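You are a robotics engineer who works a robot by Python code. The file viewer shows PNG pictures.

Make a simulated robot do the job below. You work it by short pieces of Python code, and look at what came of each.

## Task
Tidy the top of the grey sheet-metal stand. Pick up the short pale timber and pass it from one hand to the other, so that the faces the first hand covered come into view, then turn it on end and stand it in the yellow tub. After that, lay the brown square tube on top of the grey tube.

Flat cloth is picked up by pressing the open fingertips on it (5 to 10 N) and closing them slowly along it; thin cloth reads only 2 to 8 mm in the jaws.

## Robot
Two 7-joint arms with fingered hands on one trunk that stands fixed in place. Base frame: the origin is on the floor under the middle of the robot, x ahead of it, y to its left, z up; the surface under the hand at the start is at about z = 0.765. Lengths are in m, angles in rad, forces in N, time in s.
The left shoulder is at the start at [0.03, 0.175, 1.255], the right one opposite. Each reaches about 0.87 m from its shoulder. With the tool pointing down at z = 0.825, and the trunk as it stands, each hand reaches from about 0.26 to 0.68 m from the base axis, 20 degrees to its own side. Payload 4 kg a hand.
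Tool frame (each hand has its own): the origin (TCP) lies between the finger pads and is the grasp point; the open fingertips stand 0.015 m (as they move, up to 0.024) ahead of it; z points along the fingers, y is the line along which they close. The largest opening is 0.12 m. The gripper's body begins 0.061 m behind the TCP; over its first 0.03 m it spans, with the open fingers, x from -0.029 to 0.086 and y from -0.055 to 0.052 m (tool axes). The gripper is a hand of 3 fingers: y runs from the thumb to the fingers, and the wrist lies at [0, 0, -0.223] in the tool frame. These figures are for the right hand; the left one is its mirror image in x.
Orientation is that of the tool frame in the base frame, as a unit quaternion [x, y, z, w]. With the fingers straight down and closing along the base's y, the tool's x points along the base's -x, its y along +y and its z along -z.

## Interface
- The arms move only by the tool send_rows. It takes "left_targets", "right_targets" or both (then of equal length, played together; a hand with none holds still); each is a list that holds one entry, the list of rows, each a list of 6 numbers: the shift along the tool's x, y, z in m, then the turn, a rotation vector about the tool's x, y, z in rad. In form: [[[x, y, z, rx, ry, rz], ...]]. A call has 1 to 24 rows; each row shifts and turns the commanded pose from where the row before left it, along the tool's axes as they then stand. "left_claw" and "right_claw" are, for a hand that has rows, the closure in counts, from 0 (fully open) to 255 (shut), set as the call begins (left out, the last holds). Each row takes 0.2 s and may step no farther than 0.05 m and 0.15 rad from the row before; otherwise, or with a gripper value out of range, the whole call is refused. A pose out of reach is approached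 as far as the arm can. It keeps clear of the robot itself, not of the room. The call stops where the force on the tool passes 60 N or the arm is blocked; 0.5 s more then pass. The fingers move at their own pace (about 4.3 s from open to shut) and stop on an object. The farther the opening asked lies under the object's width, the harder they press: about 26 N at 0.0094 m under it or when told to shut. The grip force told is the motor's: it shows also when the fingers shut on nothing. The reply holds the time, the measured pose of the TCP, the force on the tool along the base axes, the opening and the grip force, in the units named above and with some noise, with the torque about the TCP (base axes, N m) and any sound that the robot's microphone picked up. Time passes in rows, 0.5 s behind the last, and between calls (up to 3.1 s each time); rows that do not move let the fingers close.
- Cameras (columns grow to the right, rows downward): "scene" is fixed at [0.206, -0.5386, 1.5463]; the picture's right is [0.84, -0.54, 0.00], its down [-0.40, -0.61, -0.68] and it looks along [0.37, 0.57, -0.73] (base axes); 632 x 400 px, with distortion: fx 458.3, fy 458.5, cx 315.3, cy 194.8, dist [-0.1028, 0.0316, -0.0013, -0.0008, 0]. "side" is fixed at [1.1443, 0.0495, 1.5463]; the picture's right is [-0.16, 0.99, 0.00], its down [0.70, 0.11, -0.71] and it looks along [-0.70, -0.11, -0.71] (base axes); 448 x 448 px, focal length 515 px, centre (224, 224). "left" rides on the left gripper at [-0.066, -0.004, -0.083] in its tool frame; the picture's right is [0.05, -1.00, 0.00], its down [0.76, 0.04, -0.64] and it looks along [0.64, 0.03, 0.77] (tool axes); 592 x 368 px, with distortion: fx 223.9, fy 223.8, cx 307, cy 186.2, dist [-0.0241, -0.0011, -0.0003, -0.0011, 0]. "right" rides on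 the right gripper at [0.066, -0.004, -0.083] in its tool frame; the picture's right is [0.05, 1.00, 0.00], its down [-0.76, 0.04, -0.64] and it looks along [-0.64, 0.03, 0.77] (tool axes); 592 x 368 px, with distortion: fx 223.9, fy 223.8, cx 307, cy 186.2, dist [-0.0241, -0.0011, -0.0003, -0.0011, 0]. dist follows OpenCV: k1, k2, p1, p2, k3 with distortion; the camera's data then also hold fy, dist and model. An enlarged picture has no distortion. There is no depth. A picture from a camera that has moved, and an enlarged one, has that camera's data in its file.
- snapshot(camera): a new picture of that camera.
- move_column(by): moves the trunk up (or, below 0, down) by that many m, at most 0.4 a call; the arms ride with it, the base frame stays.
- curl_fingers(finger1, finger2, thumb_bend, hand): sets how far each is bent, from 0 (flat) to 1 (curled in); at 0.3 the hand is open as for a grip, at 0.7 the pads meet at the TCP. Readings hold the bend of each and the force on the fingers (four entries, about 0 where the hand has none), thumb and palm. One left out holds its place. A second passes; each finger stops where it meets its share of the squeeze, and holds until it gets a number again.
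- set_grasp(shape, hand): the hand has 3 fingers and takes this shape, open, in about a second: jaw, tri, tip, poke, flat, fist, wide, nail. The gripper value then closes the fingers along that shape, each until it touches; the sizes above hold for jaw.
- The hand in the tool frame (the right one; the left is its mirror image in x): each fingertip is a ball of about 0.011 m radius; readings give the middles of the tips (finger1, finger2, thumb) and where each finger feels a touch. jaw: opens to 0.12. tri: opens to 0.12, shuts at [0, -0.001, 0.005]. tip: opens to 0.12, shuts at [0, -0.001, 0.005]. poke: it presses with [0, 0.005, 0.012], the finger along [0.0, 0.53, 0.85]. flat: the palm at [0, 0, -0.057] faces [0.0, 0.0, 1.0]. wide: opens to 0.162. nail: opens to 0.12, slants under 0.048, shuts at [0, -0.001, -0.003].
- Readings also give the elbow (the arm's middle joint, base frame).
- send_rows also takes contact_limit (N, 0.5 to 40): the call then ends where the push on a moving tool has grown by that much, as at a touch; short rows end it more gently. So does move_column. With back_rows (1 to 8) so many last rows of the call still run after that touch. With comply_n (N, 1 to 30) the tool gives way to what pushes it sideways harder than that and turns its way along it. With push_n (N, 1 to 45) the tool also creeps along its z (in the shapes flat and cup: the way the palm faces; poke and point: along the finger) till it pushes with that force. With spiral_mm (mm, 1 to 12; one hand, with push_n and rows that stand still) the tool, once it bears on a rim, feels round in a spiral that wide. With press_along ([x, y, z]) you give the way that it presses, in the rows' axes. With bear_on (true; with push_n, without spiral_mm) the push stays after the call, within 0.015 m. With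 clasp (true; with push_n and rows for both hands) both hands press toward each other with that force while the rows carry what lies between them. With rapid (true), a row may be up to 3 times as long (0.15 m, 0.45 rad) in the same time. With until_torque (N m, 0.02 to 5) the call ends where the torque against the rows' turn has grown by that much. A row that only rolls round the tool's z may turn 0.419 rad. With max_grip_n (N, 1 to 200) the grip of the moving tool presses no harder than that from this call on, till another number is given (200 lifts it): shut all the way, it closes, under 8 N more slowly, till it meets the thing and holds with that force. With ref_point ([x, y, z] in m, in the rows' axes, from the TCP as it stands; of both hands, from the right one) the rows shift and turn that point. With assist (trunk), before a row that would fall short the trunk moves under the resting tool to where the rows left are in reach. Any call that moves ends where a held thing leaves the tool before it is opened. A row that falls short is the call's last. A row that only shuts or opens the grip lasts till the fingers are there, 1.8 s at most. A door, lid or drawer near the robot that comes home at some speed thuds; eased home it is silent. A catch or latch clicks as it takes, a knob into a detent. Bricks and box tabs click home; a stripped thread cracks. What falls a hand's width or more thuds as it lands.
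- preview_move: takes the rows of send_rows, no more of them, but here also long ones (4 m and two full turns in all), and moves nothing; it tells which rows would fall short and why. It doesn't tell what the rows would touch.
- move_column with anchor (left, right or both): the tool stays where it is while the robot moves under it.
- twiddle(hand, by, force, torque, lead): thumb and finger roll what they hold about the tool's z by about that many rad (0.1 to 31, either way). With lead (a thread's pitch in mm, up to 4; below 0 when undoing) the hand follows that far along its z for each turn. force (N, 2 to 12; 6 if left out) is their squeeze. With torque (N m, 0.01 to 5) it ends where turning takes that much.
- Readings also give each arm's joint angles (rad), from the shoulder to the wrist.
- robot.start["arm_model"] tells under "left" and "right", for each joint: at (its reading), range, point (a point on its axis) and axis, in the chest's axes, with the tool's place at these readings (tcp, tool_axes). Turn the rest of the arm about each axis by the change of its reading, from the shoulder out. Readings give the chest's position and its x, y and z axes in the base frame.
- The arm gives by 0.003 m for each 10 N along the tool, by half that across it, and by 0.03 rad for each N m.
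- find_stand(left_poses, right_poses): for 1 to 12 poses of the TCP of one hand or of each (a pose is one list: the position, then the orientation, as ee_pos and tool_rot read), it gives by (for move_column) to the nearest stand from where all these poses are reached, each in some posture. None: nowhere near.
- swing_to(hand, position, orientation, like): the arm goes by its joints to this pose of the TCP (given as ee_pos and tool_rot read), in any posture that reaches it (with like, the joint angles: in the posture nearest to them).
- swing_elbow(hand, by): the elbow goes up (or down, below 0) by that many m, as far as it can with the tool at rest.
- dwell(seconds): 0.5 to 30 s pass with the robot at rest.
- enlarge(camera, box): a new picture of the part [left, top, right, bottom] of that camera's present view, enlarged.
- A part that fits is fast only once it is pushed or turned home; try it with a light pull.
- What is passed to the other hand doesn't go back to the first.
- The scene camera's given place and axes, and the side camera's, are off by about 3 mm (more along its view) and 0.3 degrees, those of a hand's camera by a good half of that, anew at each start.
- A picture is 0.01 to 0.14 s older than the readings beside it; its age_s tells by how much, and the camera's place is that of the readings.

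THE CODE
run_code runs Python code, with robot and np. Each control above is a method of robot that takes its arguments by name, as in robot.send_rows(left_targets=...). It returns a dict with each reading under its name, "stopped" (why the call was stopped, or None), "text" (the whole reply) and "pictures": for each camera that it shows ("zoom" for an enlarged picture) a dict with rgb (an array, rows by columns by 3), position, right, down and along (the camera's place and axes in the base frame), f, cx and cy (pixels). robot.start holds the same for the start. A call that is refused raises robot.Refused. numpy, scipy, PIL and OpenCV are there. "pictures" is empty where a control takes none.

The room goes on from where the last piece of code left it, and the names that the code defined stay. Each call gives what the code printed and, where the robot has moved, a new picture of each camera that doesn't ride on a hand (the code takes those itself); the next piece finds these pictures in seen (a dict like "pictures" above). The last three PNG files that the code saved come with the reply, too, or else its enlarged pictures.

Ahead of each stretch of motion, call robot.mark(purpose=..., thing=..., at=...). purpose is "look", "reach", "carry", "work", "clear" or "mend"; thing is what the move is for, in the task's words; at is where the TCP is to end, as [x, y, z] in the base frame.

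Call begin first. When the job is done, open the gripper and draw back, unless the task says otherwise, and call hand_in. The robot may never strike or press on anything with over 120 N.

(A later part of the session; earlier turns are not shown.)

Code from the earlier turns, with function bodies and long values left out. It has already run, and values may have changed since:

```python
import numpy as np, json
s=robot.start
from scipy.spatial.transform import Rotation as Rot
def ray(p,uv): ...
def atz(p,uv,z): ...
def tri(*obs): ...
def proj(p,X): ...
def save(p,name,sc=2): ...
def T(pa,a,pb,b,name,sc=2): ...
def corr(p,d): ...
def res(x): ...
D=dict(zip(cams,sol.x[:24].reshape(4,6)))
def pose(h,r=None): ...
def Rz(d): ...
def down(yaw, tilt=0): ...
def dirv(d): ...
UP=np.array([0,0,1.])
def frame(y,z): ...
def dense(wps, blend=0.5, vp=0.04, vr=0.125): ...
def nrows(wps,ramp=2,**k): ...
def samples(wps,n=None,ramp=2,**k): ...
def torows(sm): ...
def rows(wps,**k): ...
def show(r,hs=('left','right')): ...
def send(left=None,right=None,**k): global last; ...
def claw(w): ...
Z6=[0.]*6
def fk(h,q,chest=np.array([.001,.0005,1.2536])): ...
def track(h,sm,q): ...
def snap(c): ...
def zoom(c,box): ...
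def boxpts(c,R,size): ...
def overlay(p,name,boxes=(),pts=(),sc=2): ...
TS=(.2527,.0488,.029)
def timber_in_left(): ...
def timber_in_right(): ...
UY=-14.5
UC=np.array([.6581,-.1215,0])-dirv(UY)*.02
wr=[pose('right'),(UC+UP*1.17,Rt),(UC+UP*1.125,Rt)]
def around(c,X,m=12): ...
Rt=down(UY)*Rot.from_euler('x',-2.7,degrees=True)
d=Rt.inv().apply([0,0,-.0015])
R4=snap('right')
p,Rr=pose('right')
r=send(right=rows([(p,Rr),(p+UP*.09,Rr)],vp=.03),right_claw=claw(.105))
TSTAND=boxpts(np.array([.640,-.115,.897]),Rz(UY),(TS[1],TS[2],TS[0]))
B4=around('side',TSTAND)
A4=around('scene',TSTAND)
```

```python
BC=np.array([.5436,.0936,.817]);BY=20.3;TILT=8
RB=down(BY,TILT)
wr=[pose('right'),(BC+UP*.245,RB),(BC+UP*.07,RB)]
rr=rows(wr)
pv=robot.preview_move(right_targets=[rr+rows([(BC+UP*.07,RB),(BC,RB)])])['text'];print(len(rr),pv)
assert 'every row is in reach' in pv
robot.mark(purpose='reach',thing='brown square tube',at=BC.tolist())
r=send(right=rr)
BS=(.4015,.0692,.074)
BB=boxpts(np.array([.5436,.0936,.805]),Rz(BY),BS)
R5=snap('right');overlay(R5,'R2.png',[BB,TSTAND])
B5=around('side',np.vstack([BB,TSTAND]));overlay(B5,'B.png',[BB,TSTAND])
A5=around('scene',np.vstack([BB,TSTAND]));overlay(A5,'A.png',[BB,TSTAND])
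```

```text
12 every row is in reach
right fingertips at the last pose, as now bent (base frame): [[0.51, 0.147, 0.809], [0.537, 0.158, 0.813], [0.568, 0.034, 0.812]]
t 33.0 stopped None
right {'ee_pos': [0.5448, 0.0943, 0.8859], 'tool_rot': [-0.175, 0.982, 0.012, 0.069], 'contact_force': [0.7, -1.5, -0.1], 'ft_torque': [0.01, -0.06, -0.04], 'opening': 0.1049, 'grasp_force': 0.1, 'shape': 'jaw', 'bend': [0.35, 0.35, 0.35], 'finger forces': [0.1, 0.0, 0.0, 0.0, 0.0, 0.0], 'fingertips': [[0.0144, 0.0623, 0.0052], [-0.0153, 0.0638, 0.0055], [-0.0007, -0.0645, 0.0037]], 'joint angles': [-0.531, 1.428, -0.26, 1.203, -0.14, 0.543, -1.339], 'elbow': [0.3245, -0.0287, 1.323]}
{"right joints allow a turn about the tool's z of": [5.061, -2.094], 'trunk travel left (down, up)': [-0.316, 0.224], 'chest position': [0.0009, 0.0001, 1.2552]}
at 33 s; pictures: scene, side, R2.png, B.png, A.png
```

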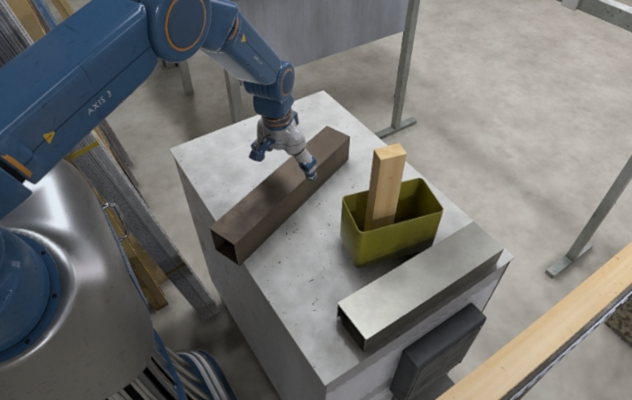

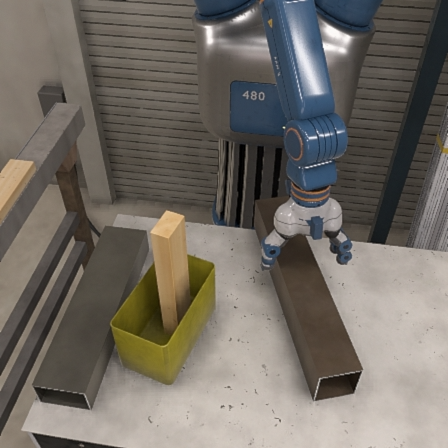

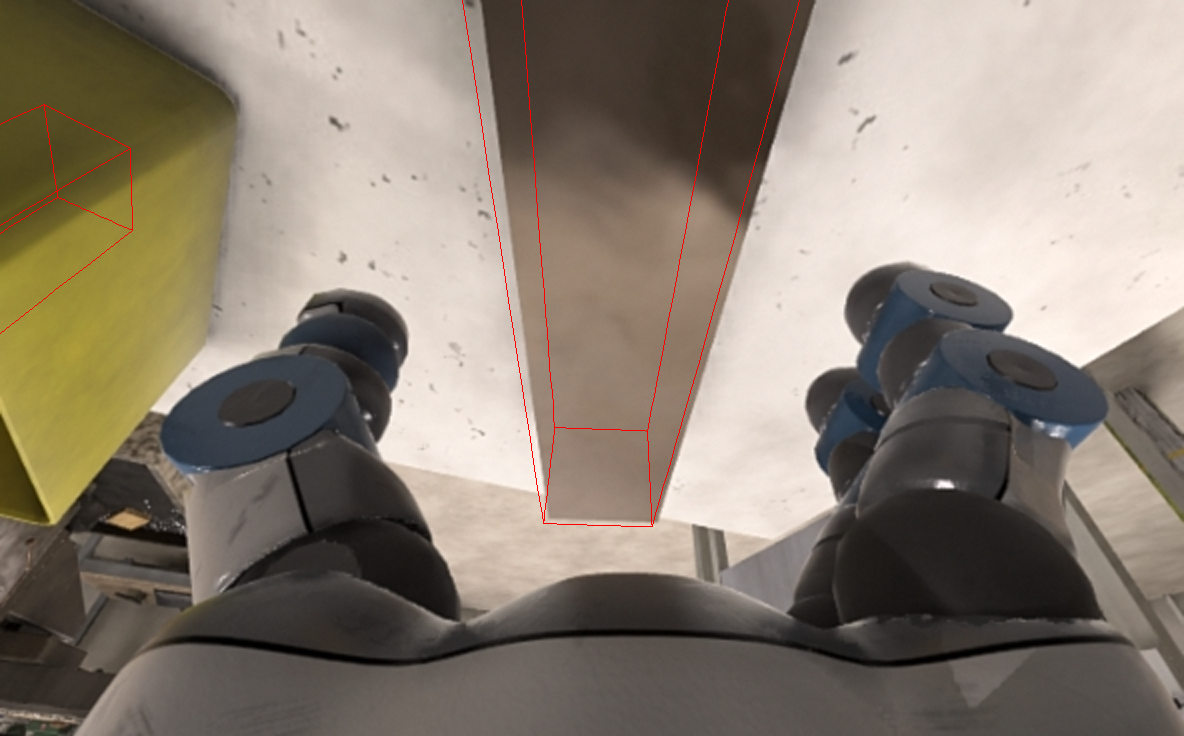

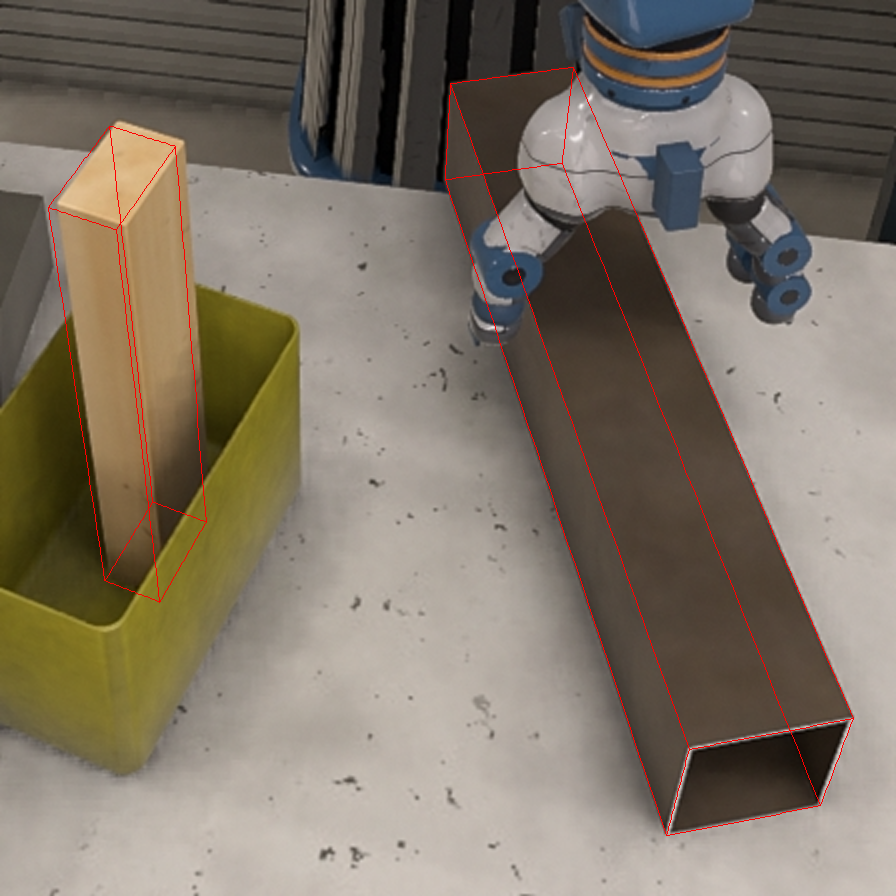

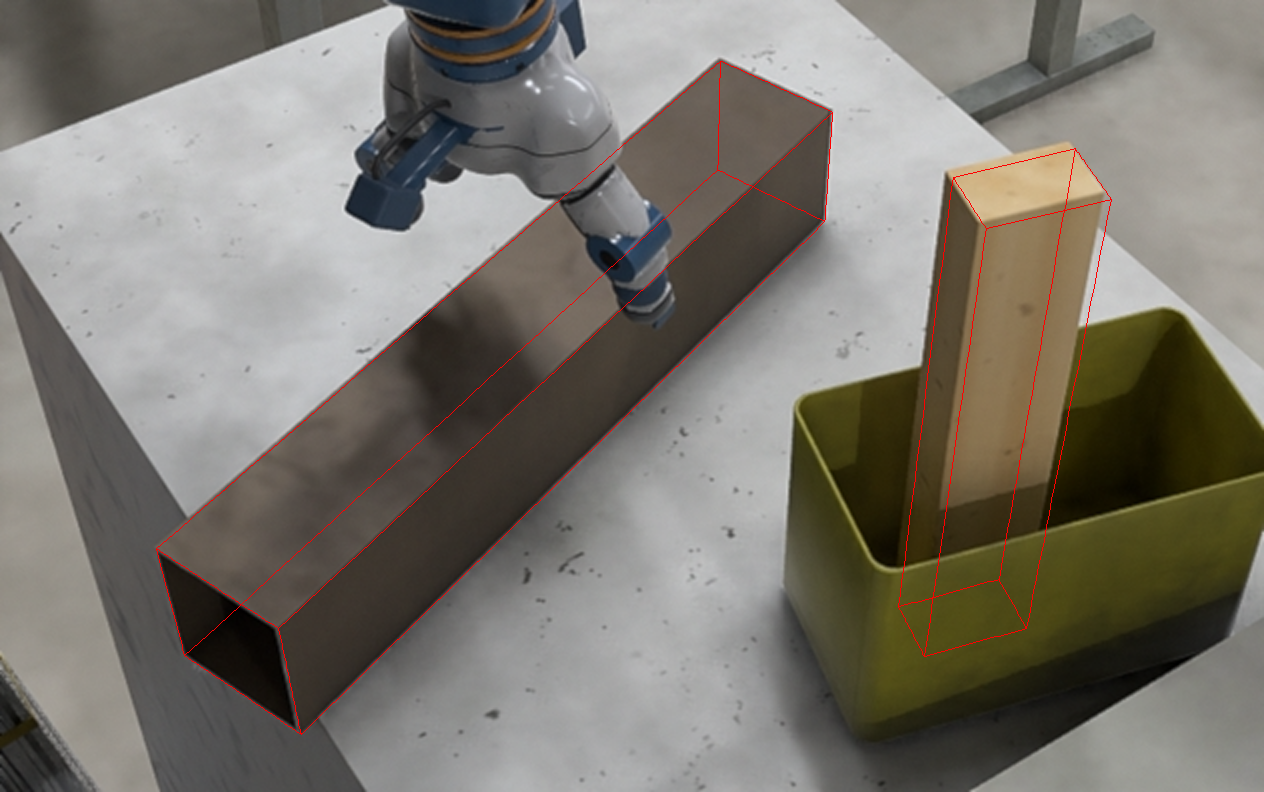

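```python
BG=BC+dirv(BY+90)*.0012-dirv(BY)*.0006
robot.mark(purpose='reach',thing='brown square tube',at=BG.tolist())
r=send(right=rows([pose('right'),(BG,RB)],vp=.025))
assert r['stopped'] is None and np.linalg.norm(r['right_contact_force'])<4
r=send(right=[Z6],right_claw=255)
assert r['right_grasp_force']>15 and r['right_opening']>.06
pg,Rg=pose('right')
BIR=[Rg.inv().apply(np.array([.5436,.0936,.805])-pg),Rg.inv()*Rz(BY)]
def tube_in_right():
    p,R=pose('right');return boxpts(p+R.apply(BIR[0]),R*BIR[1],BS)
GP=np.array([.632,-.2542,.8215+(pg[2]-.768)])
robot.mark(purpose='carry',thing='brown square tube',at=GP.tolist())
r=send(right=rows([(pg,Rg),(pg+UP*.03,Rg)],vp=.012))
R5=snap('right');overlay(R5,'R2.png',[tube_in_right()])
B5=around('side',tube_in_right());overlay(B5,'B.png',[tube_in_right()])
A5=around('scene',tube_in_right());overlay(A5,'A.png',[tube_in_right()])
```

```text
t 34.3 stopped None
right {'ee_pos': [0.5423, 0.0914, 0.8159], 'tool_rot': [-0.176, 0.982, 0.012, 0.069], 'contact_force': [0.9, 0.9, 0.9], 'ft_torque': [-0.01, 0.02, 0.01], 'opening': 0.1049, 'grasp_force': 0.0, 'shape': 'jaw', 'bend': [0.35, 0.35, 0.35], 'finger forces': [0.0, 0.0, 0.1, 0.1, 0.0, 0.0], 'fingertips': [[0.0144, 0.0623, 0.0052], [-0.0153, 0.0638, 0.0055], [-0.0007, -0.0645, 0.0037]], 'joint angles': [-0.475, 1.6, -0.257, 1.063, -0.154, 0.499, -1.332], 'elbow': [0.3283, -0.0242, 1.2628]}
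{"right joints allow a turn about the tool's z of": [5.061, -2.094], 'trunk travel left (down, up)': [-0.316, 0.224], 'chest position': [0.001, 0.0, 1.2552]}
t 36.5 stopped None
right {'ee_pos': [0.5424, 0.0916, 0.8158], 'tool_rot': [-0.176, 0.982, 0.012, 0.069], 'contact_force': [-0.1, 0.4, 0.1], 'mean force': [-0.2, 0.58, -0.14], 'ft_torque': [0.08, 0.02, 0.01], 'opening': 0.0637, 'grasp_force': 25.3, 'shape': 'jaw', 'bend': [0.48, 0.48, 0.5], 'finger forces': [12.0, 12.0, 0.0, 0.0, 22.8, 0.0], 'fingertips': [[0.015, 0.0434, 0.0054], [-0.0152, 0.0434, 0.0049], [-0.0001, -0.0417, 0.0033]], 'touch': [[0.0155, 0.0356, 0.0053], [-0.0147, 0.0358, 0.0051], [0.0, -0.0339, 0.0032]], 'joint angles': [-0.475, 1.602, -0.257, 1.063, -0.154, 0.499, -1.332], 'elbow': [0.3283, -0.0242, 1.2628]}
{"right joints allow a turn about the tool's z of": [5.061, -2.094], 'trunk travel left (down, up)': [-0.316, 0.224], 'chest position': [0.0011, 0.0002, 1.2551]}
t 38.0 stopped None
right {'ee_pos': [0.5427, 0.0928, 0.8483], 'tool_rot': [-0.176, 0.982, 0.011, 0.069], 'contact_force': [0.2, -0.5, -5.7], 'ft_torque': [-0.01, -0.01, -0.04], 'opening': 0.0635, 'grasp_force': 25.7, 'shape': 'jaw', 'bend': [0.48, 0.48, 0.5], 'finger forces': [12.4, 12.1, 0.0, 0.0, 24.7, 0.1], 'fingertips': [[0.015, 0.0434, 0.0054], [-0.0152, 0.0434, 0.0049], [-0.0001, -0.0417, 0.0033]], 'touch': [[0.0154, 0.0358, 0.0054], [-0.0153, 0.0357, 0.0048], [-0.0006, -0.034, 0.0036]], 'joint angles': [-0.518, 1.52, -0.281, 1.147, -0.101, 0.504, -1.361], 'elbow': [0.3264, -0.0218, 1.2922]}
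{"right joints allow a turn about the tool's z of": [5.061, -2.094], 'trunk travel left (down, up)': [-0.316, 0.224], 'chest position': [0.0015, -0.0008, 1.2541]}
at 38 s; pictures: scene, side, R2.png, B.png, A.png
```

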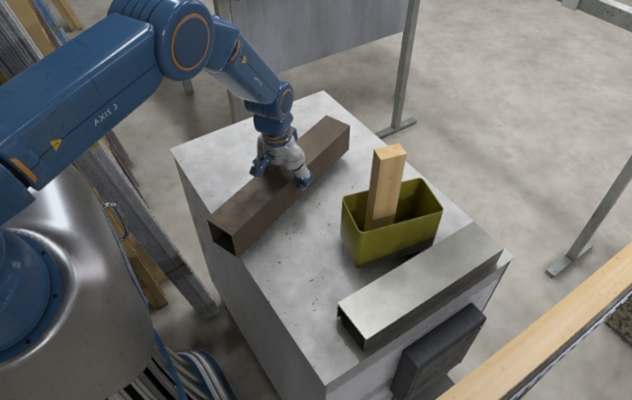

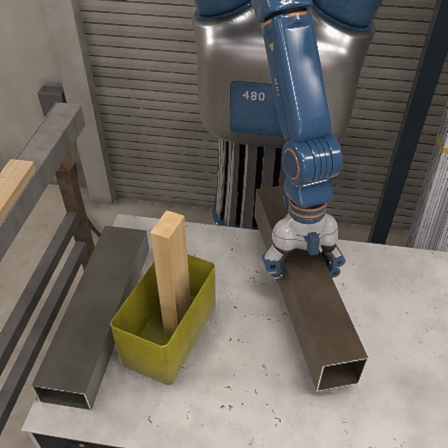

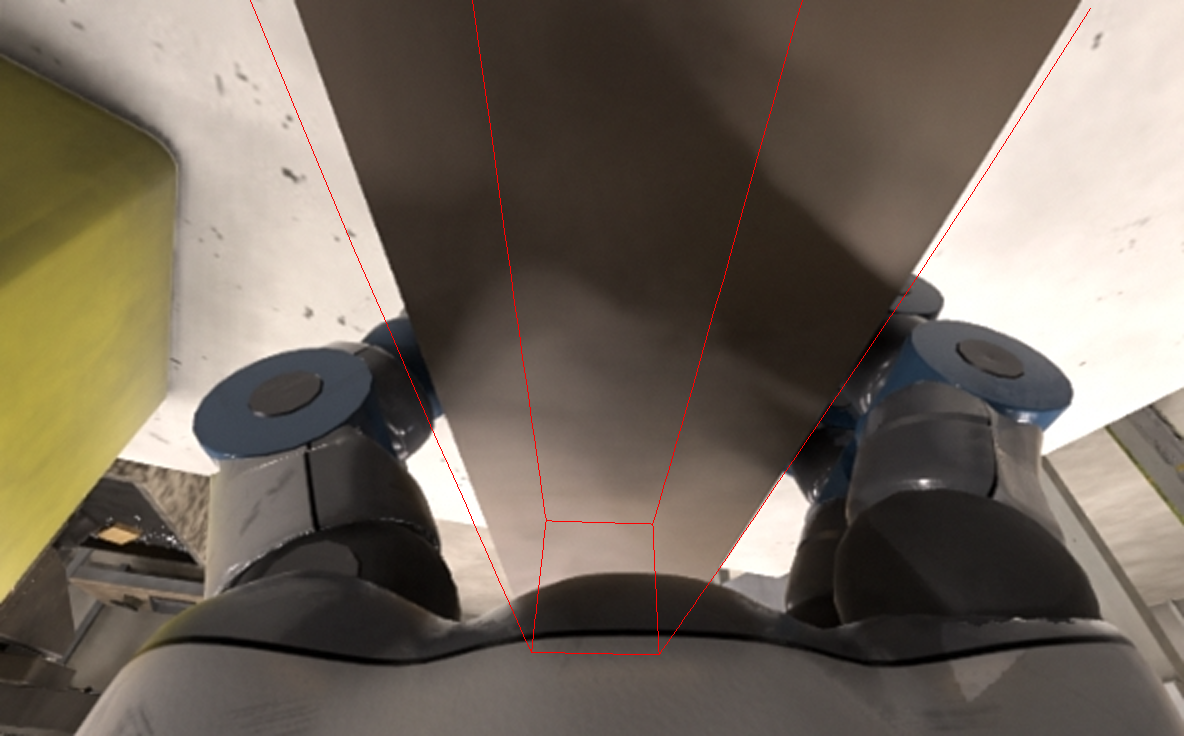

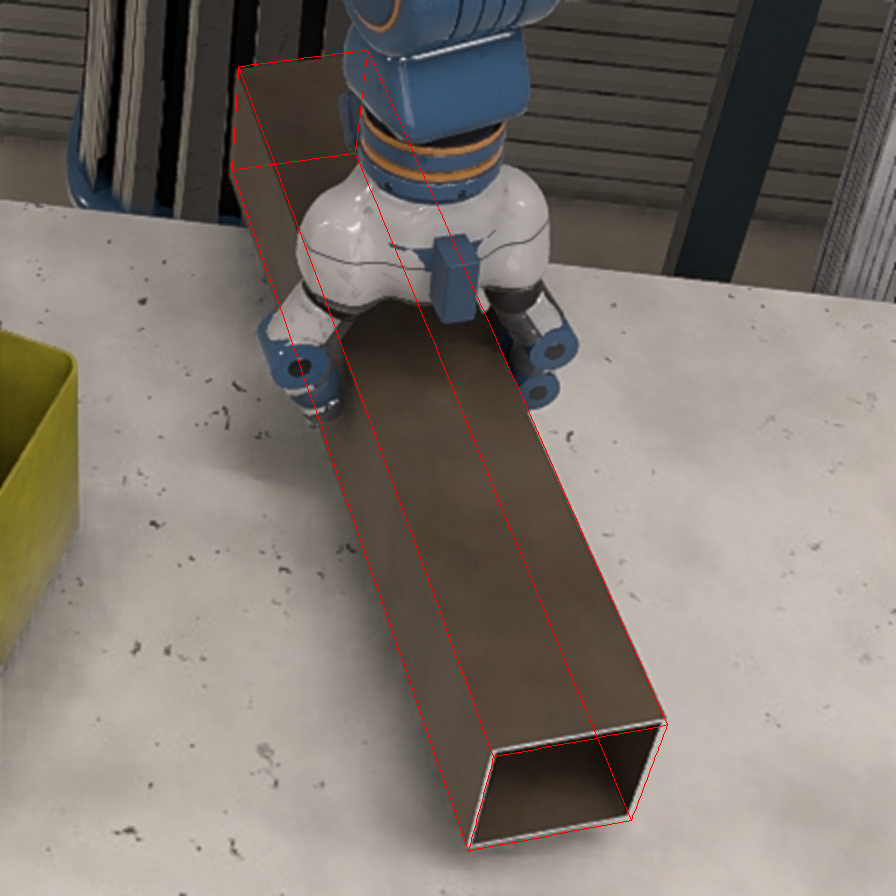

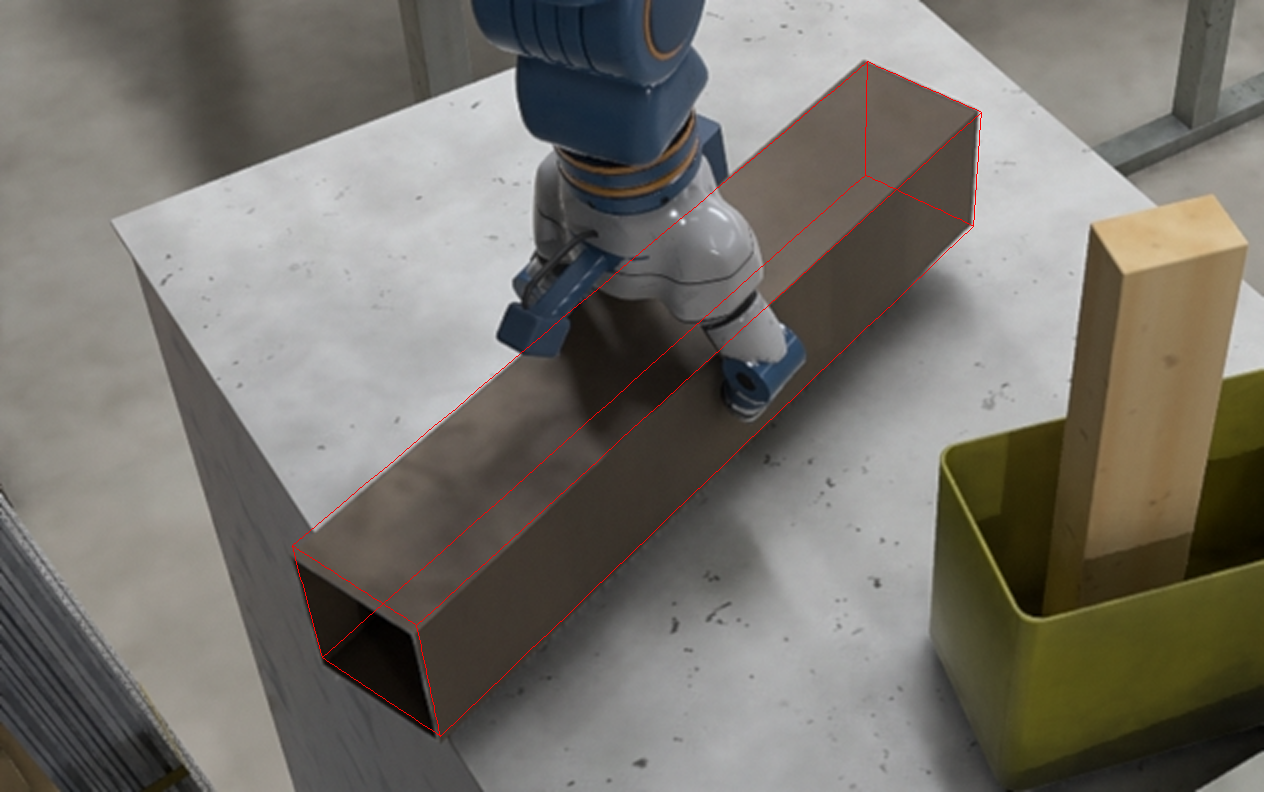

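```python
from scipy.spatial import cKDTree
def cloud(B,n=(60,12,12)):
    g=np.stack(np.meshgrid(*[np.linspace(0,1,k) for k in n]),-1).reshape(-1,3)
    return B[0]+g[:,:1]*(B[4]-B[0])+g[:,1:2]*(B[2]-B[0])+g[:,2:]*(B[1]-B[0])
TUB=boxpts(np.array([.6581,-.1215,.828]),Rz(UY),(.18,.099,.12))
kt=cKDTree(cloud(TSTAND+[0,.003,0],(12,8,60)));ku=cKDTree(cloud(TUB,(40,25,25)))
RG=down(-.1,TILT)
GP=np.array([.632,-.2550,.869])
p,Rr=pose('right')
wr=[(p,Rr),(np.array([.555,.085,1.13]),down(15,TILT)),(np.array([GP[0],GP[1],1.13]),RG),(GP+UP*.035,RG)]
sm=samples(wr,blend=.35,vp=.042)
fine=samples(wr,blend=.35,n=100)
cl=[(kt.query(c)[0].min(),ku.query(c)[0].min()) for c in [cloud(boxpts(a+b.apply(BIR[0]),b*BIR[1],BS)) for a,b in fine]]
print(len(sm),np.min(cl,0))
rr=torows(sm)
pv=robot.preview_move(right_targets=[rr])['text'];print(pv)
assert 'every row is in reach' in pv and np.min(cl,0)[0]>.035 and np.min(cl,0)[1]>.018
robot.mark(purpose='carry',thing='brown square tube',at=GP.tolist())
r=send(right=rr)
GB=boxpts(np.array([.6402,-.2539,.795]),Rz(-.1),(.346,.0842,.054))
R5=snap('right');overlay(R5,'R2.png',[tube_in_right(),GB])
B5=around('side',np.vstack([tube_in_right(),GB]));overlay(B5,'B.png',[tube_in_right(),GB])
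A5=around('scene',np.vstack([tube_in_right(),GB]));overlay(A5,'A.png',[tube_in_right(),GB])
print(tube_in_right())
```

```text
22 [0.0563 0.0272]
every row is in reach
right fingertips at the last pose, as now bent (base frame): [[0.618, -0.21, 0.895], [0.648, -0.21, 0.899], [0.633, -0.296, 0.899]]
t 42.6 stopped None
right {'ee_pos': [0.6311, -0.2534, 0.9014], 'tool_rot': [0.001, 0.998, 0.001, 0.07], 'contact_force': [0.1, 0.0, -6.3], 'ft_torque': [-0.01, -0.02, 0.0], 'opening': 0.0635, 'grasp_force': 25.5, 'shape': 'jaw', 'bend': [0.48, 0.48, 0.5], 'finger forces': [12.4, 12.4, 0.0, 0.1, 24.7, 0.0], 'fingertips': [[0.015, 0.0434, 0.0054], [-0.0152, 0.0434, 0.0049], [-0.0001, -0.0417, 0.0033]], 'touch': [[0.0156, 0.0359, 0.0049], [-0.0152, 0.0358, 0.0057], [-0.0002, -0.0336, 0.0031]], 'joint angles': [0.049, 1.258, -0.33, 1.051, -0.016, 0.656, -1.705], 'elbow': [0.3582, -0.2262, 1.3092]}
{"right joints allow a turn about the tool's z of": [5.236, -1.745], 'trunk travel left (down, up)': [-0.316, 0.224], 'chest position': [0.0015, -0.001, 1.2538]}
[[ 0.4321 -0.286   0.8535]
 [ 0.4321 -0.2862  0.9275]
 [ 0.4322 -0.2168  0.8537]
 [ 0.4323 -0.217   0.9277]
 [ 0.8336 -0.2868  0.8535]
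 [ 0.8336 -0.2871  0.9275]
 [ 0.8337 -0.2176  0.8537]
 [ 0.8338 -0.2179  0.9277]]
at 43 s; pictures: scene, side, R2.png, B.png, A.png
```

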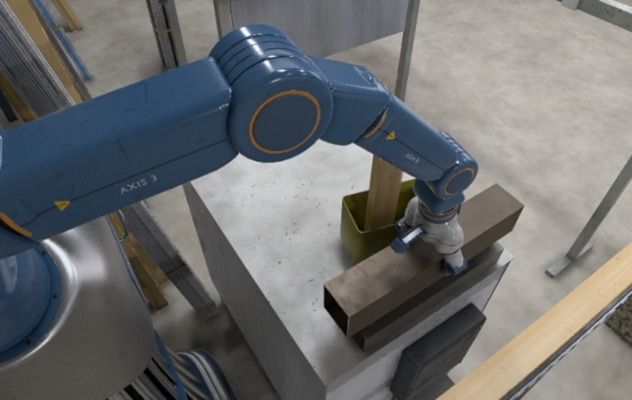

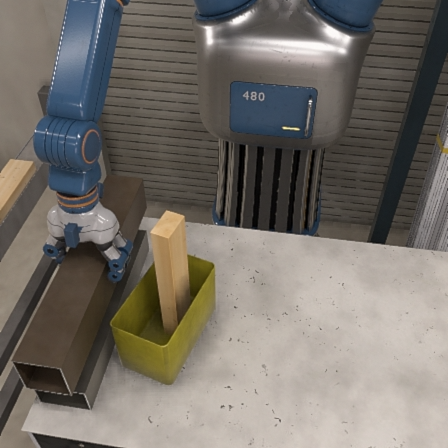

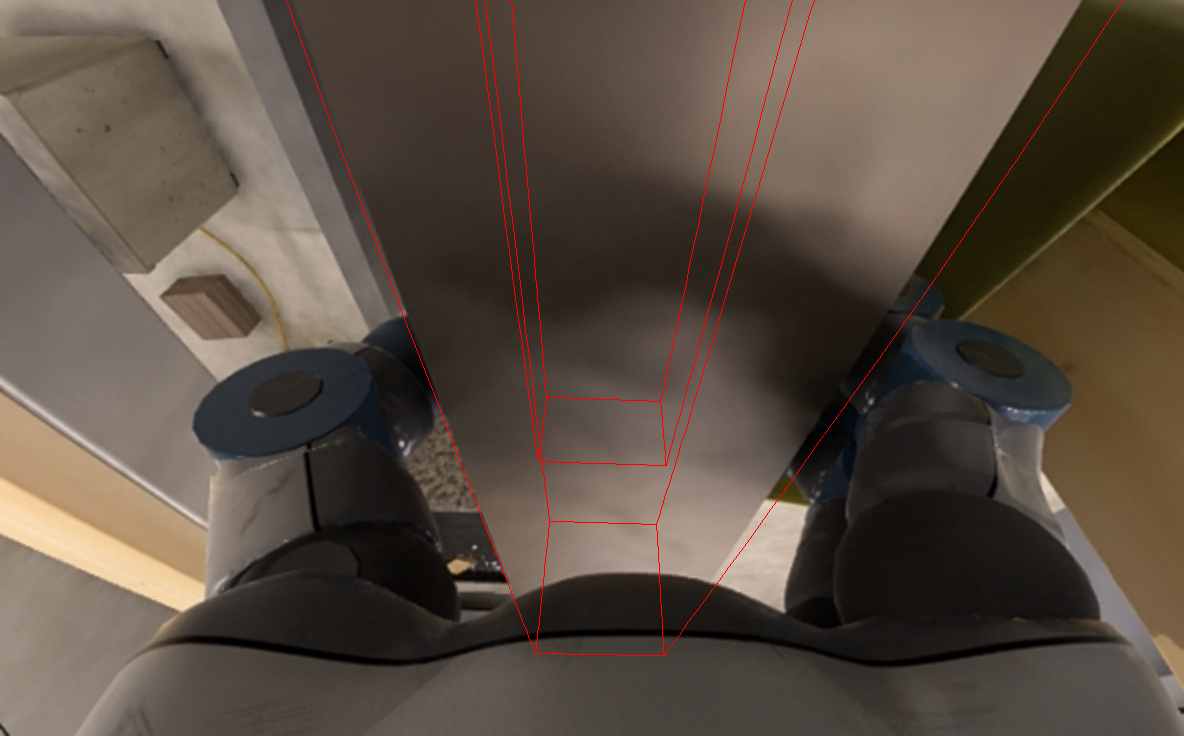

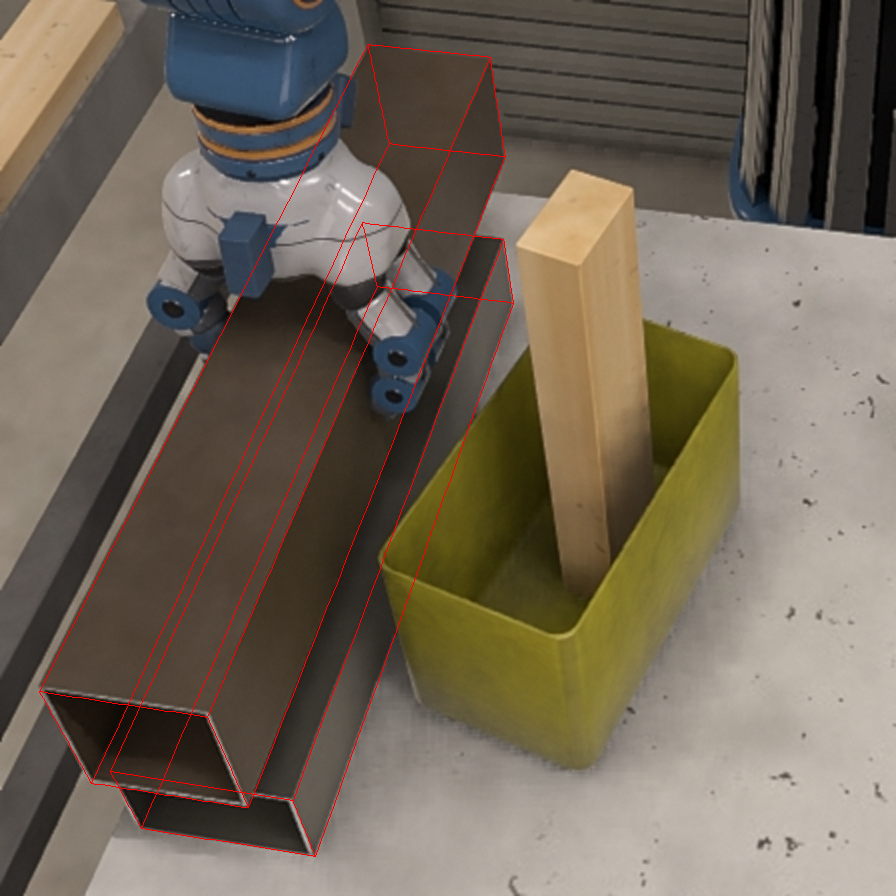

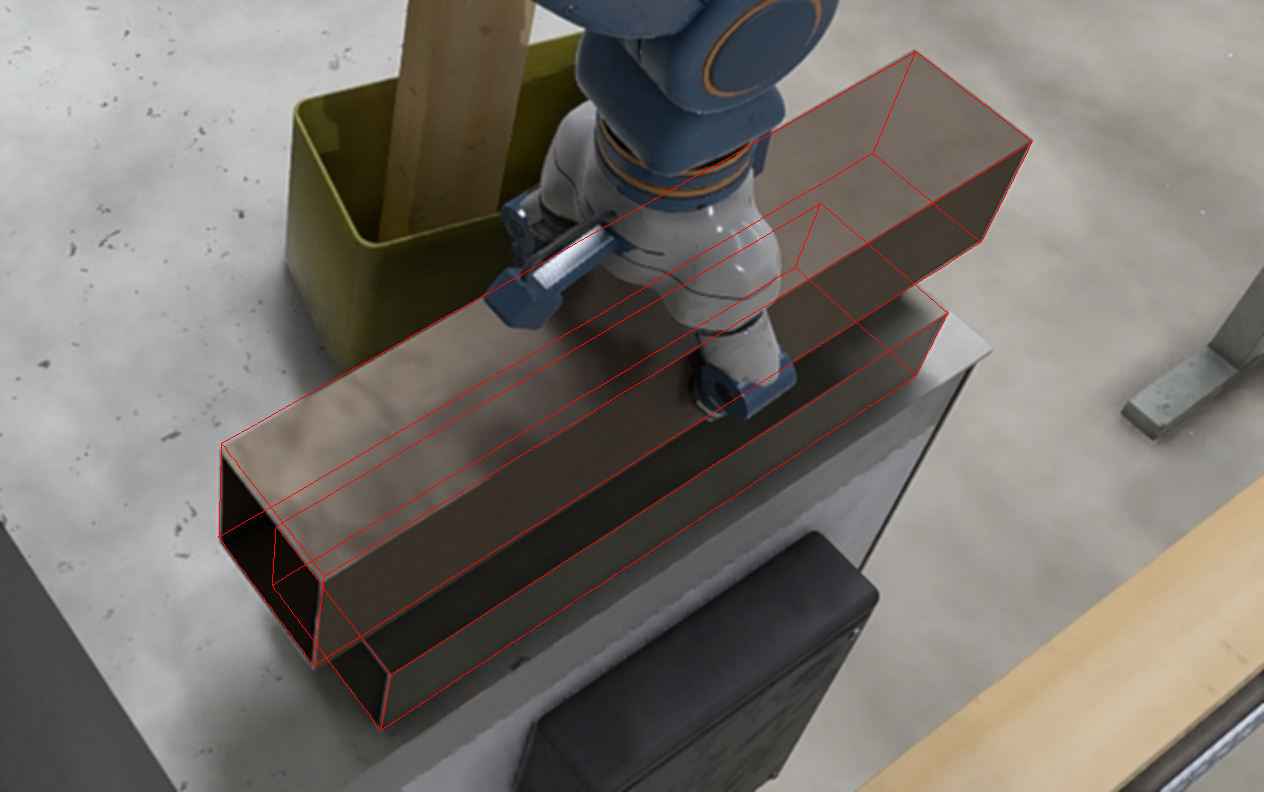

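```python
p,Rr=pose('right')
for uv in[(397,357),(394,397)]:
    o,d=ray(B5,np.array(uv)/2);o=Rr.inv().apply(o-p);d=Rr.inv().apply(d);print('knuckle',o+d*(-.028-o[0])/d[0])
GP=np.array([.631,-.2560,.870])
robot.mark(purpose='carry',thing='brown square tube',at=GP.tolist())
rr=rows([(p,Rr),(GP+UP*.007,RG)],n=5,ramp=.5)+[list(RG.inv().apply([0,0,-.0015]))+[0,0,0]]*12
r=send(right=rr,contact_limit=6)
B5=around('side',np.vstack([tube_in_right(),GB]));overlay(B5,'B.png',[tube_in_right(),GB])
A5=around('scene',np.vstack([tube_in_right(),GB]));save(A5,'A.png')
save(zoom('side',[10,340,110,430]),'B6.png')
print(tube_in_right())
```

```text
knuckle [-0.028   0.0561 -0.0321]
knuckle [-0.028   0.0519 -0.0068]
t 45.6 stopped stopped in row 13 (right hand): the force on the tool changed by as much as was asked; the commanded pose now lies on the row's line, as far along as the tool got
right {'ee_pos': [0.6322, -0.2569, 0.8723], 'tool_rot': [0.001, 0.998, 0.001, 0.07], 'contact_force': [-0.6, -0.3, -3.9], 'ft_torque': [0.0, 0.03, -0.01], 'opening': 0.0635, 'grasp_force': 26.1, 'shape': 'jaw', 'bend': [0.48, 0.48, 0.49], 'finger forces': [12.6, 12.3, 0.0, 0.1, 25.3, 0.0], 'fingertips': [[0.015, 0.0434, 0.0054], [-0.0152, 0.0434, 0.0049], [-0.0001, -0.0417, 0.0033]], 'touch': [[0.015, 0.0359, 0.0048], [-0.0145, 0.0363, 0.0048], [0.0, -0.034, 0.0026]], 'joint angles': [0.082, 1.333, -0.319, 0.979, -0.021, 0.648, -1.707], 'elbow': [0.3578, -0.2279, 1.2868]}
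{"right joints allow a turn about the tool's z of": [5.236, -1.571], 'trunk travel left (down, up)': [-0.316, 0.224], 'chest position': [0.0012, -0.001, 1.2537], 'stopped in row 13 (right hand)': "the force on the tool changed by as much as was asked; the commanded pose now lies on the row's line, as far along as the tool got"}
[[ 0.4332 -0.2895  0.8244]
 [ 0.4332 -0.2897  0.8984]
 [ 0.4333 -0.2203  0.8246]
 [ 0.4334 -0.2205  0.8986]
 [ 0.8347 -0.2903  0.8244]
 [ 0.8347 -0.2906  0.8984]
 [ 0.8348 -0.2211  0.8246]
 [ 0.8349 -0.2214  0.8986]]
at 46 s; pictures: scene, side, B.png, A.png, B6.png
```

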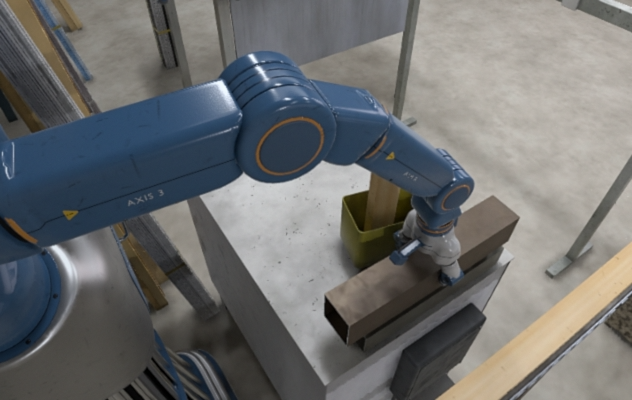

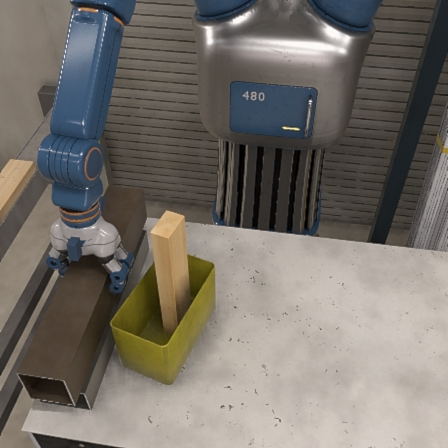

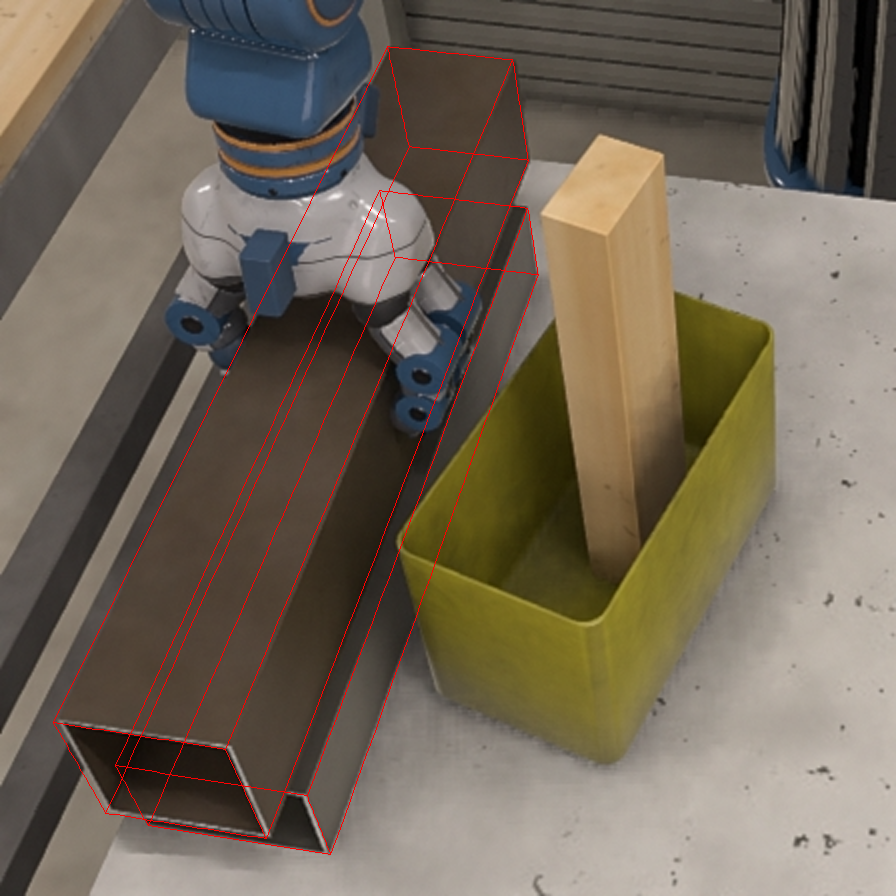

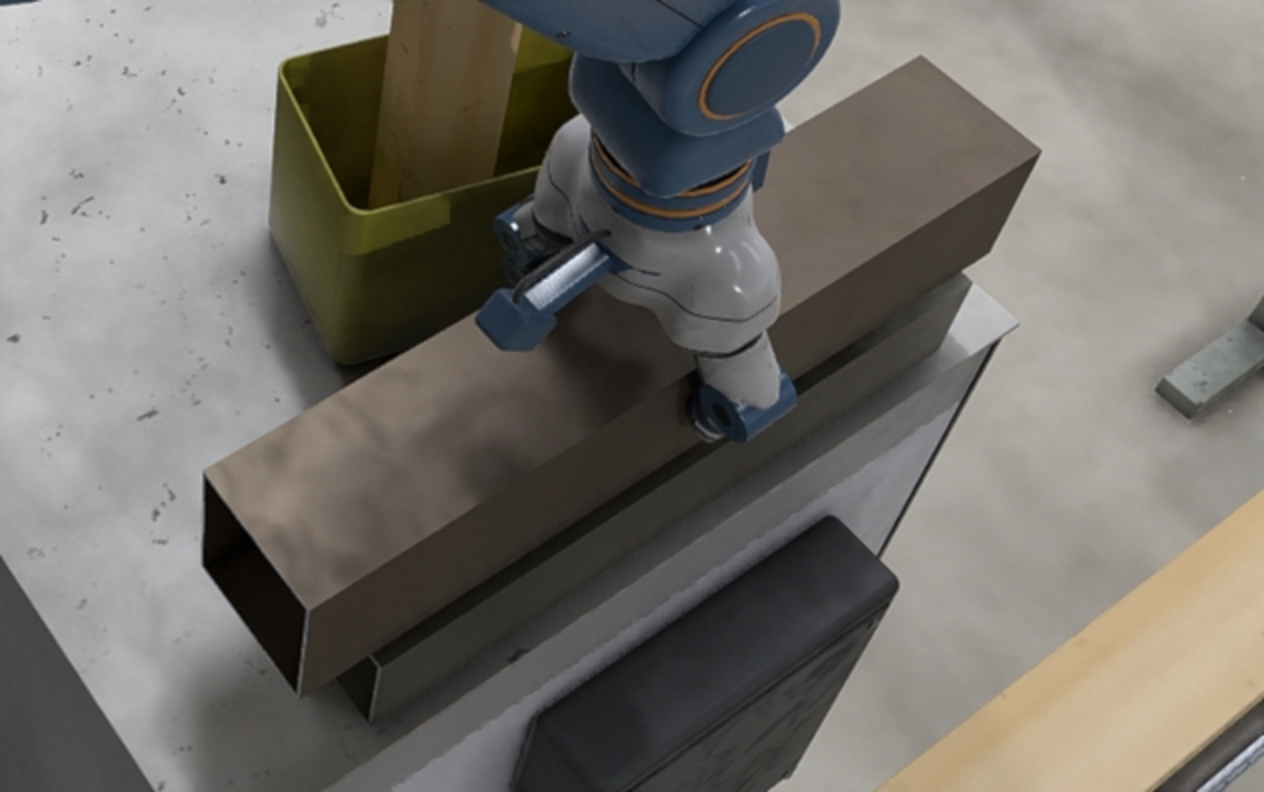

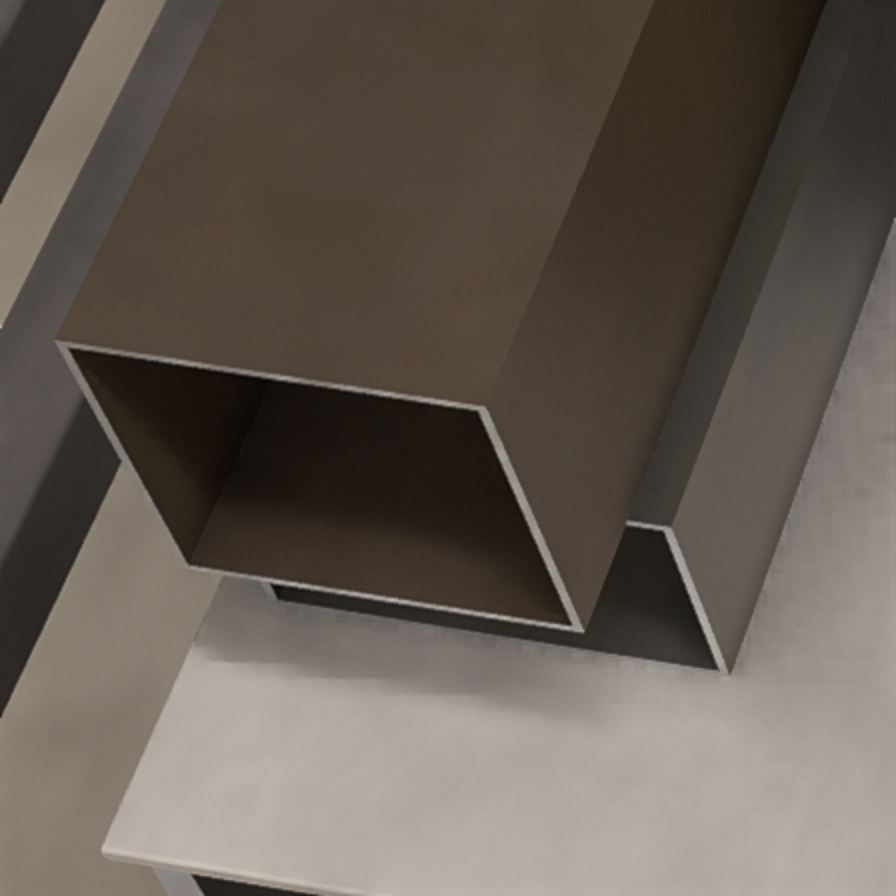

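```python
p,Rr=pose('right')
END=np.array([.55,-.29,1.14])
rr=rows([(p,Rr),(p+np.array([-.012,0,.13]),Rr),(END,down(0,4))])
pv=robot.preview_move(right_targets=[rr])['text'];print(pv)
assert 'every row is in reach' in pv
robot.mark(purpose='clear',thing='brown square tube',at=END.tolist())
r=send(right=[Z6],right_claw=claw(.083))
assert r['right_opening']>.078 and np.linalg.norm(r['right_mean force'])<2
r=send(right=rr,right_claw=0)
print(r['text'])
BF=boxpts(np.array([.634,-.2552,.8595]),Rz(-.1),BS)
allp=np.vstack([BF,GB,TSTAND,TUB])
B7=around('side',allp);overlay(B7,'B.png',[BF,GB,TUB])
A7=around('scene',allp);save(A7,'A.png')
save(snap('right'),'R2.png')
```

```text
every row is in reach
right fingertips at the last pose, as now bent (base frame): [[0.534, -0.246, 1.132], [0.564, -0.246, 1.135], [0.549, -0.332, 1.136]]
t 47.1 stopped None
right {'ee_pos': [0.632, -0.2572, 0.8723], 'tool_rot': [0.001, 0.997, 0.001, 0.071], 'contact_force': [0.1, 0.7, 1.2], 'mean force': [-0.35, 0.32, -0.21], 'ft_torque': [0.0, 0.01, 0.01], 'opening': 0.084, 'grasp_force': 0.1, 'shape': 'jaw', 'bend': [0.42, 0.42, 0.42], 'finger forces': [0.0, 0.0, 0.0, 0.1, 0.1, 0.0], 'fingertips': [[0.0149, 0.0515, 0.0054], [-0.0153, 0.052, 0.0053], [0.0002, -0.0533, 0.0033]], 'joint angles': [0.084, 1.332, -0.318, 0.983, -0.021, 0.644, -1.709], 'elbow': [0.3578, -0.2279, 1.2868]}
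{"right joints allow a turn about the tool's z of": [5.236, -1.571], 'trunk travel left (down, up)': [-0.316, 0.224], 'chest position': [-0.0003, -0.0007, 1.2539]}
t 49.5 stopped None
right {'ee_pos': [0.5491, -0.2892, 1.1382], 'tool_rot': [-0.003, 0.999, -0.001, 0.035], 'contact_force': [-0.7, -1.1, -0.1], 'ft_torque': [0.01, -0.01, 0.02], 'opening': 0.1196, 'grasp_force': 0.2, 'shape': 'jaw', 'bend': [0.3, 0.29, 0.3], 'finger forces': [0.1, 0.1, 0.1, 0.0, 0.1, 0.0], 'fingertips': [[0.0145, 0.0712, 0.0049], [-0.0151, 0.0709, 0.0053], [-0.0005, -0.0718, 0.0032]], 'joint angles': [-0.124, 0.639, -0.403, 1.457, -0.117, 0.946, -1.716], 'elbow': [0.2543, -0.2479, 1.4935]}
{"right joints allow a turn about the tool's z of": [5.411, -1.571], 'trunk travel left (down, up)': [-0.316, 0.224], 'chest position': [-0.0002, -0.0006, 1.2538]}
time: 49.5
left_ee_pos: [0.4991, 0.3205, 1.1817]
left_tool_rot: [-0.465, 0.885, 0.003, 0.001]
left_contact_force: [-0.2, 0.2, 0.1]
left_ft_torque: [-0.01, 0.04, 0.0]
left_opening: 0.1193
left_grasp_force: 0.0
left_shape: jaw
left_bend: [0.3, 0.29, 0.31]
left_finger forces: [0.0, 0.0, 0.0, 0.0, 0.1, 0.0]
left_fingertips: [[-0.0151, 0.0697, 0.0057], [0.0152, 0.0707, 0.0053], [-0.0002, -0.0709, 0.0029]]
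left_joint angles: [-0.105, 0.489, -0.398, 1.525, -0.183, 1.079, 2.377]
left_elbow: [0.2114, 0.2653, 1.5193]
right_ee_pos: [0.5491, -0.2892, 1.1382]
right_tool_rot: [-0.003, 0.999, -0.001, 0.035]
right_contact_force: [-0.7, -1.1, -0.1]
right_ft_torque: [0.01, -0.01, 0.02]
right_opening: 0.1196
right_grasp_force: 0.2
right_shape: jaw
right_bend: [0.3, 0.29, 0.3]
right_finger forces: [0.1, 0.1, 0.1, 0.0, 0.1, 0.0]
right_fingertips: [[0.0145, 0.0712, 0.0049], [-0.0151, 0.0709, 0.0053], [-0.0005, -0.0718, 0.0032]]
right_joint angles: [-0.124, 0.639, -0.403, 1.457, -0.117, 0.946, -1.716]
right_elbow: [0.2543, -0.2479, 1.4935]
right joints allow a turn about the tool's z of: [5.411, -1.571]
trunk travel left (down, up): [-0.316, 0.224]
chest position: [-0.0002, -0.0006, 1.2538]
chest axes: [[1.0, 0.0, -0.0006], [0.0, 1.0, -0.0001], [0.0006, 0.0001, 1.0]]
at 50 s; pictures: scene, side, B.png, A.png, R2.png
```

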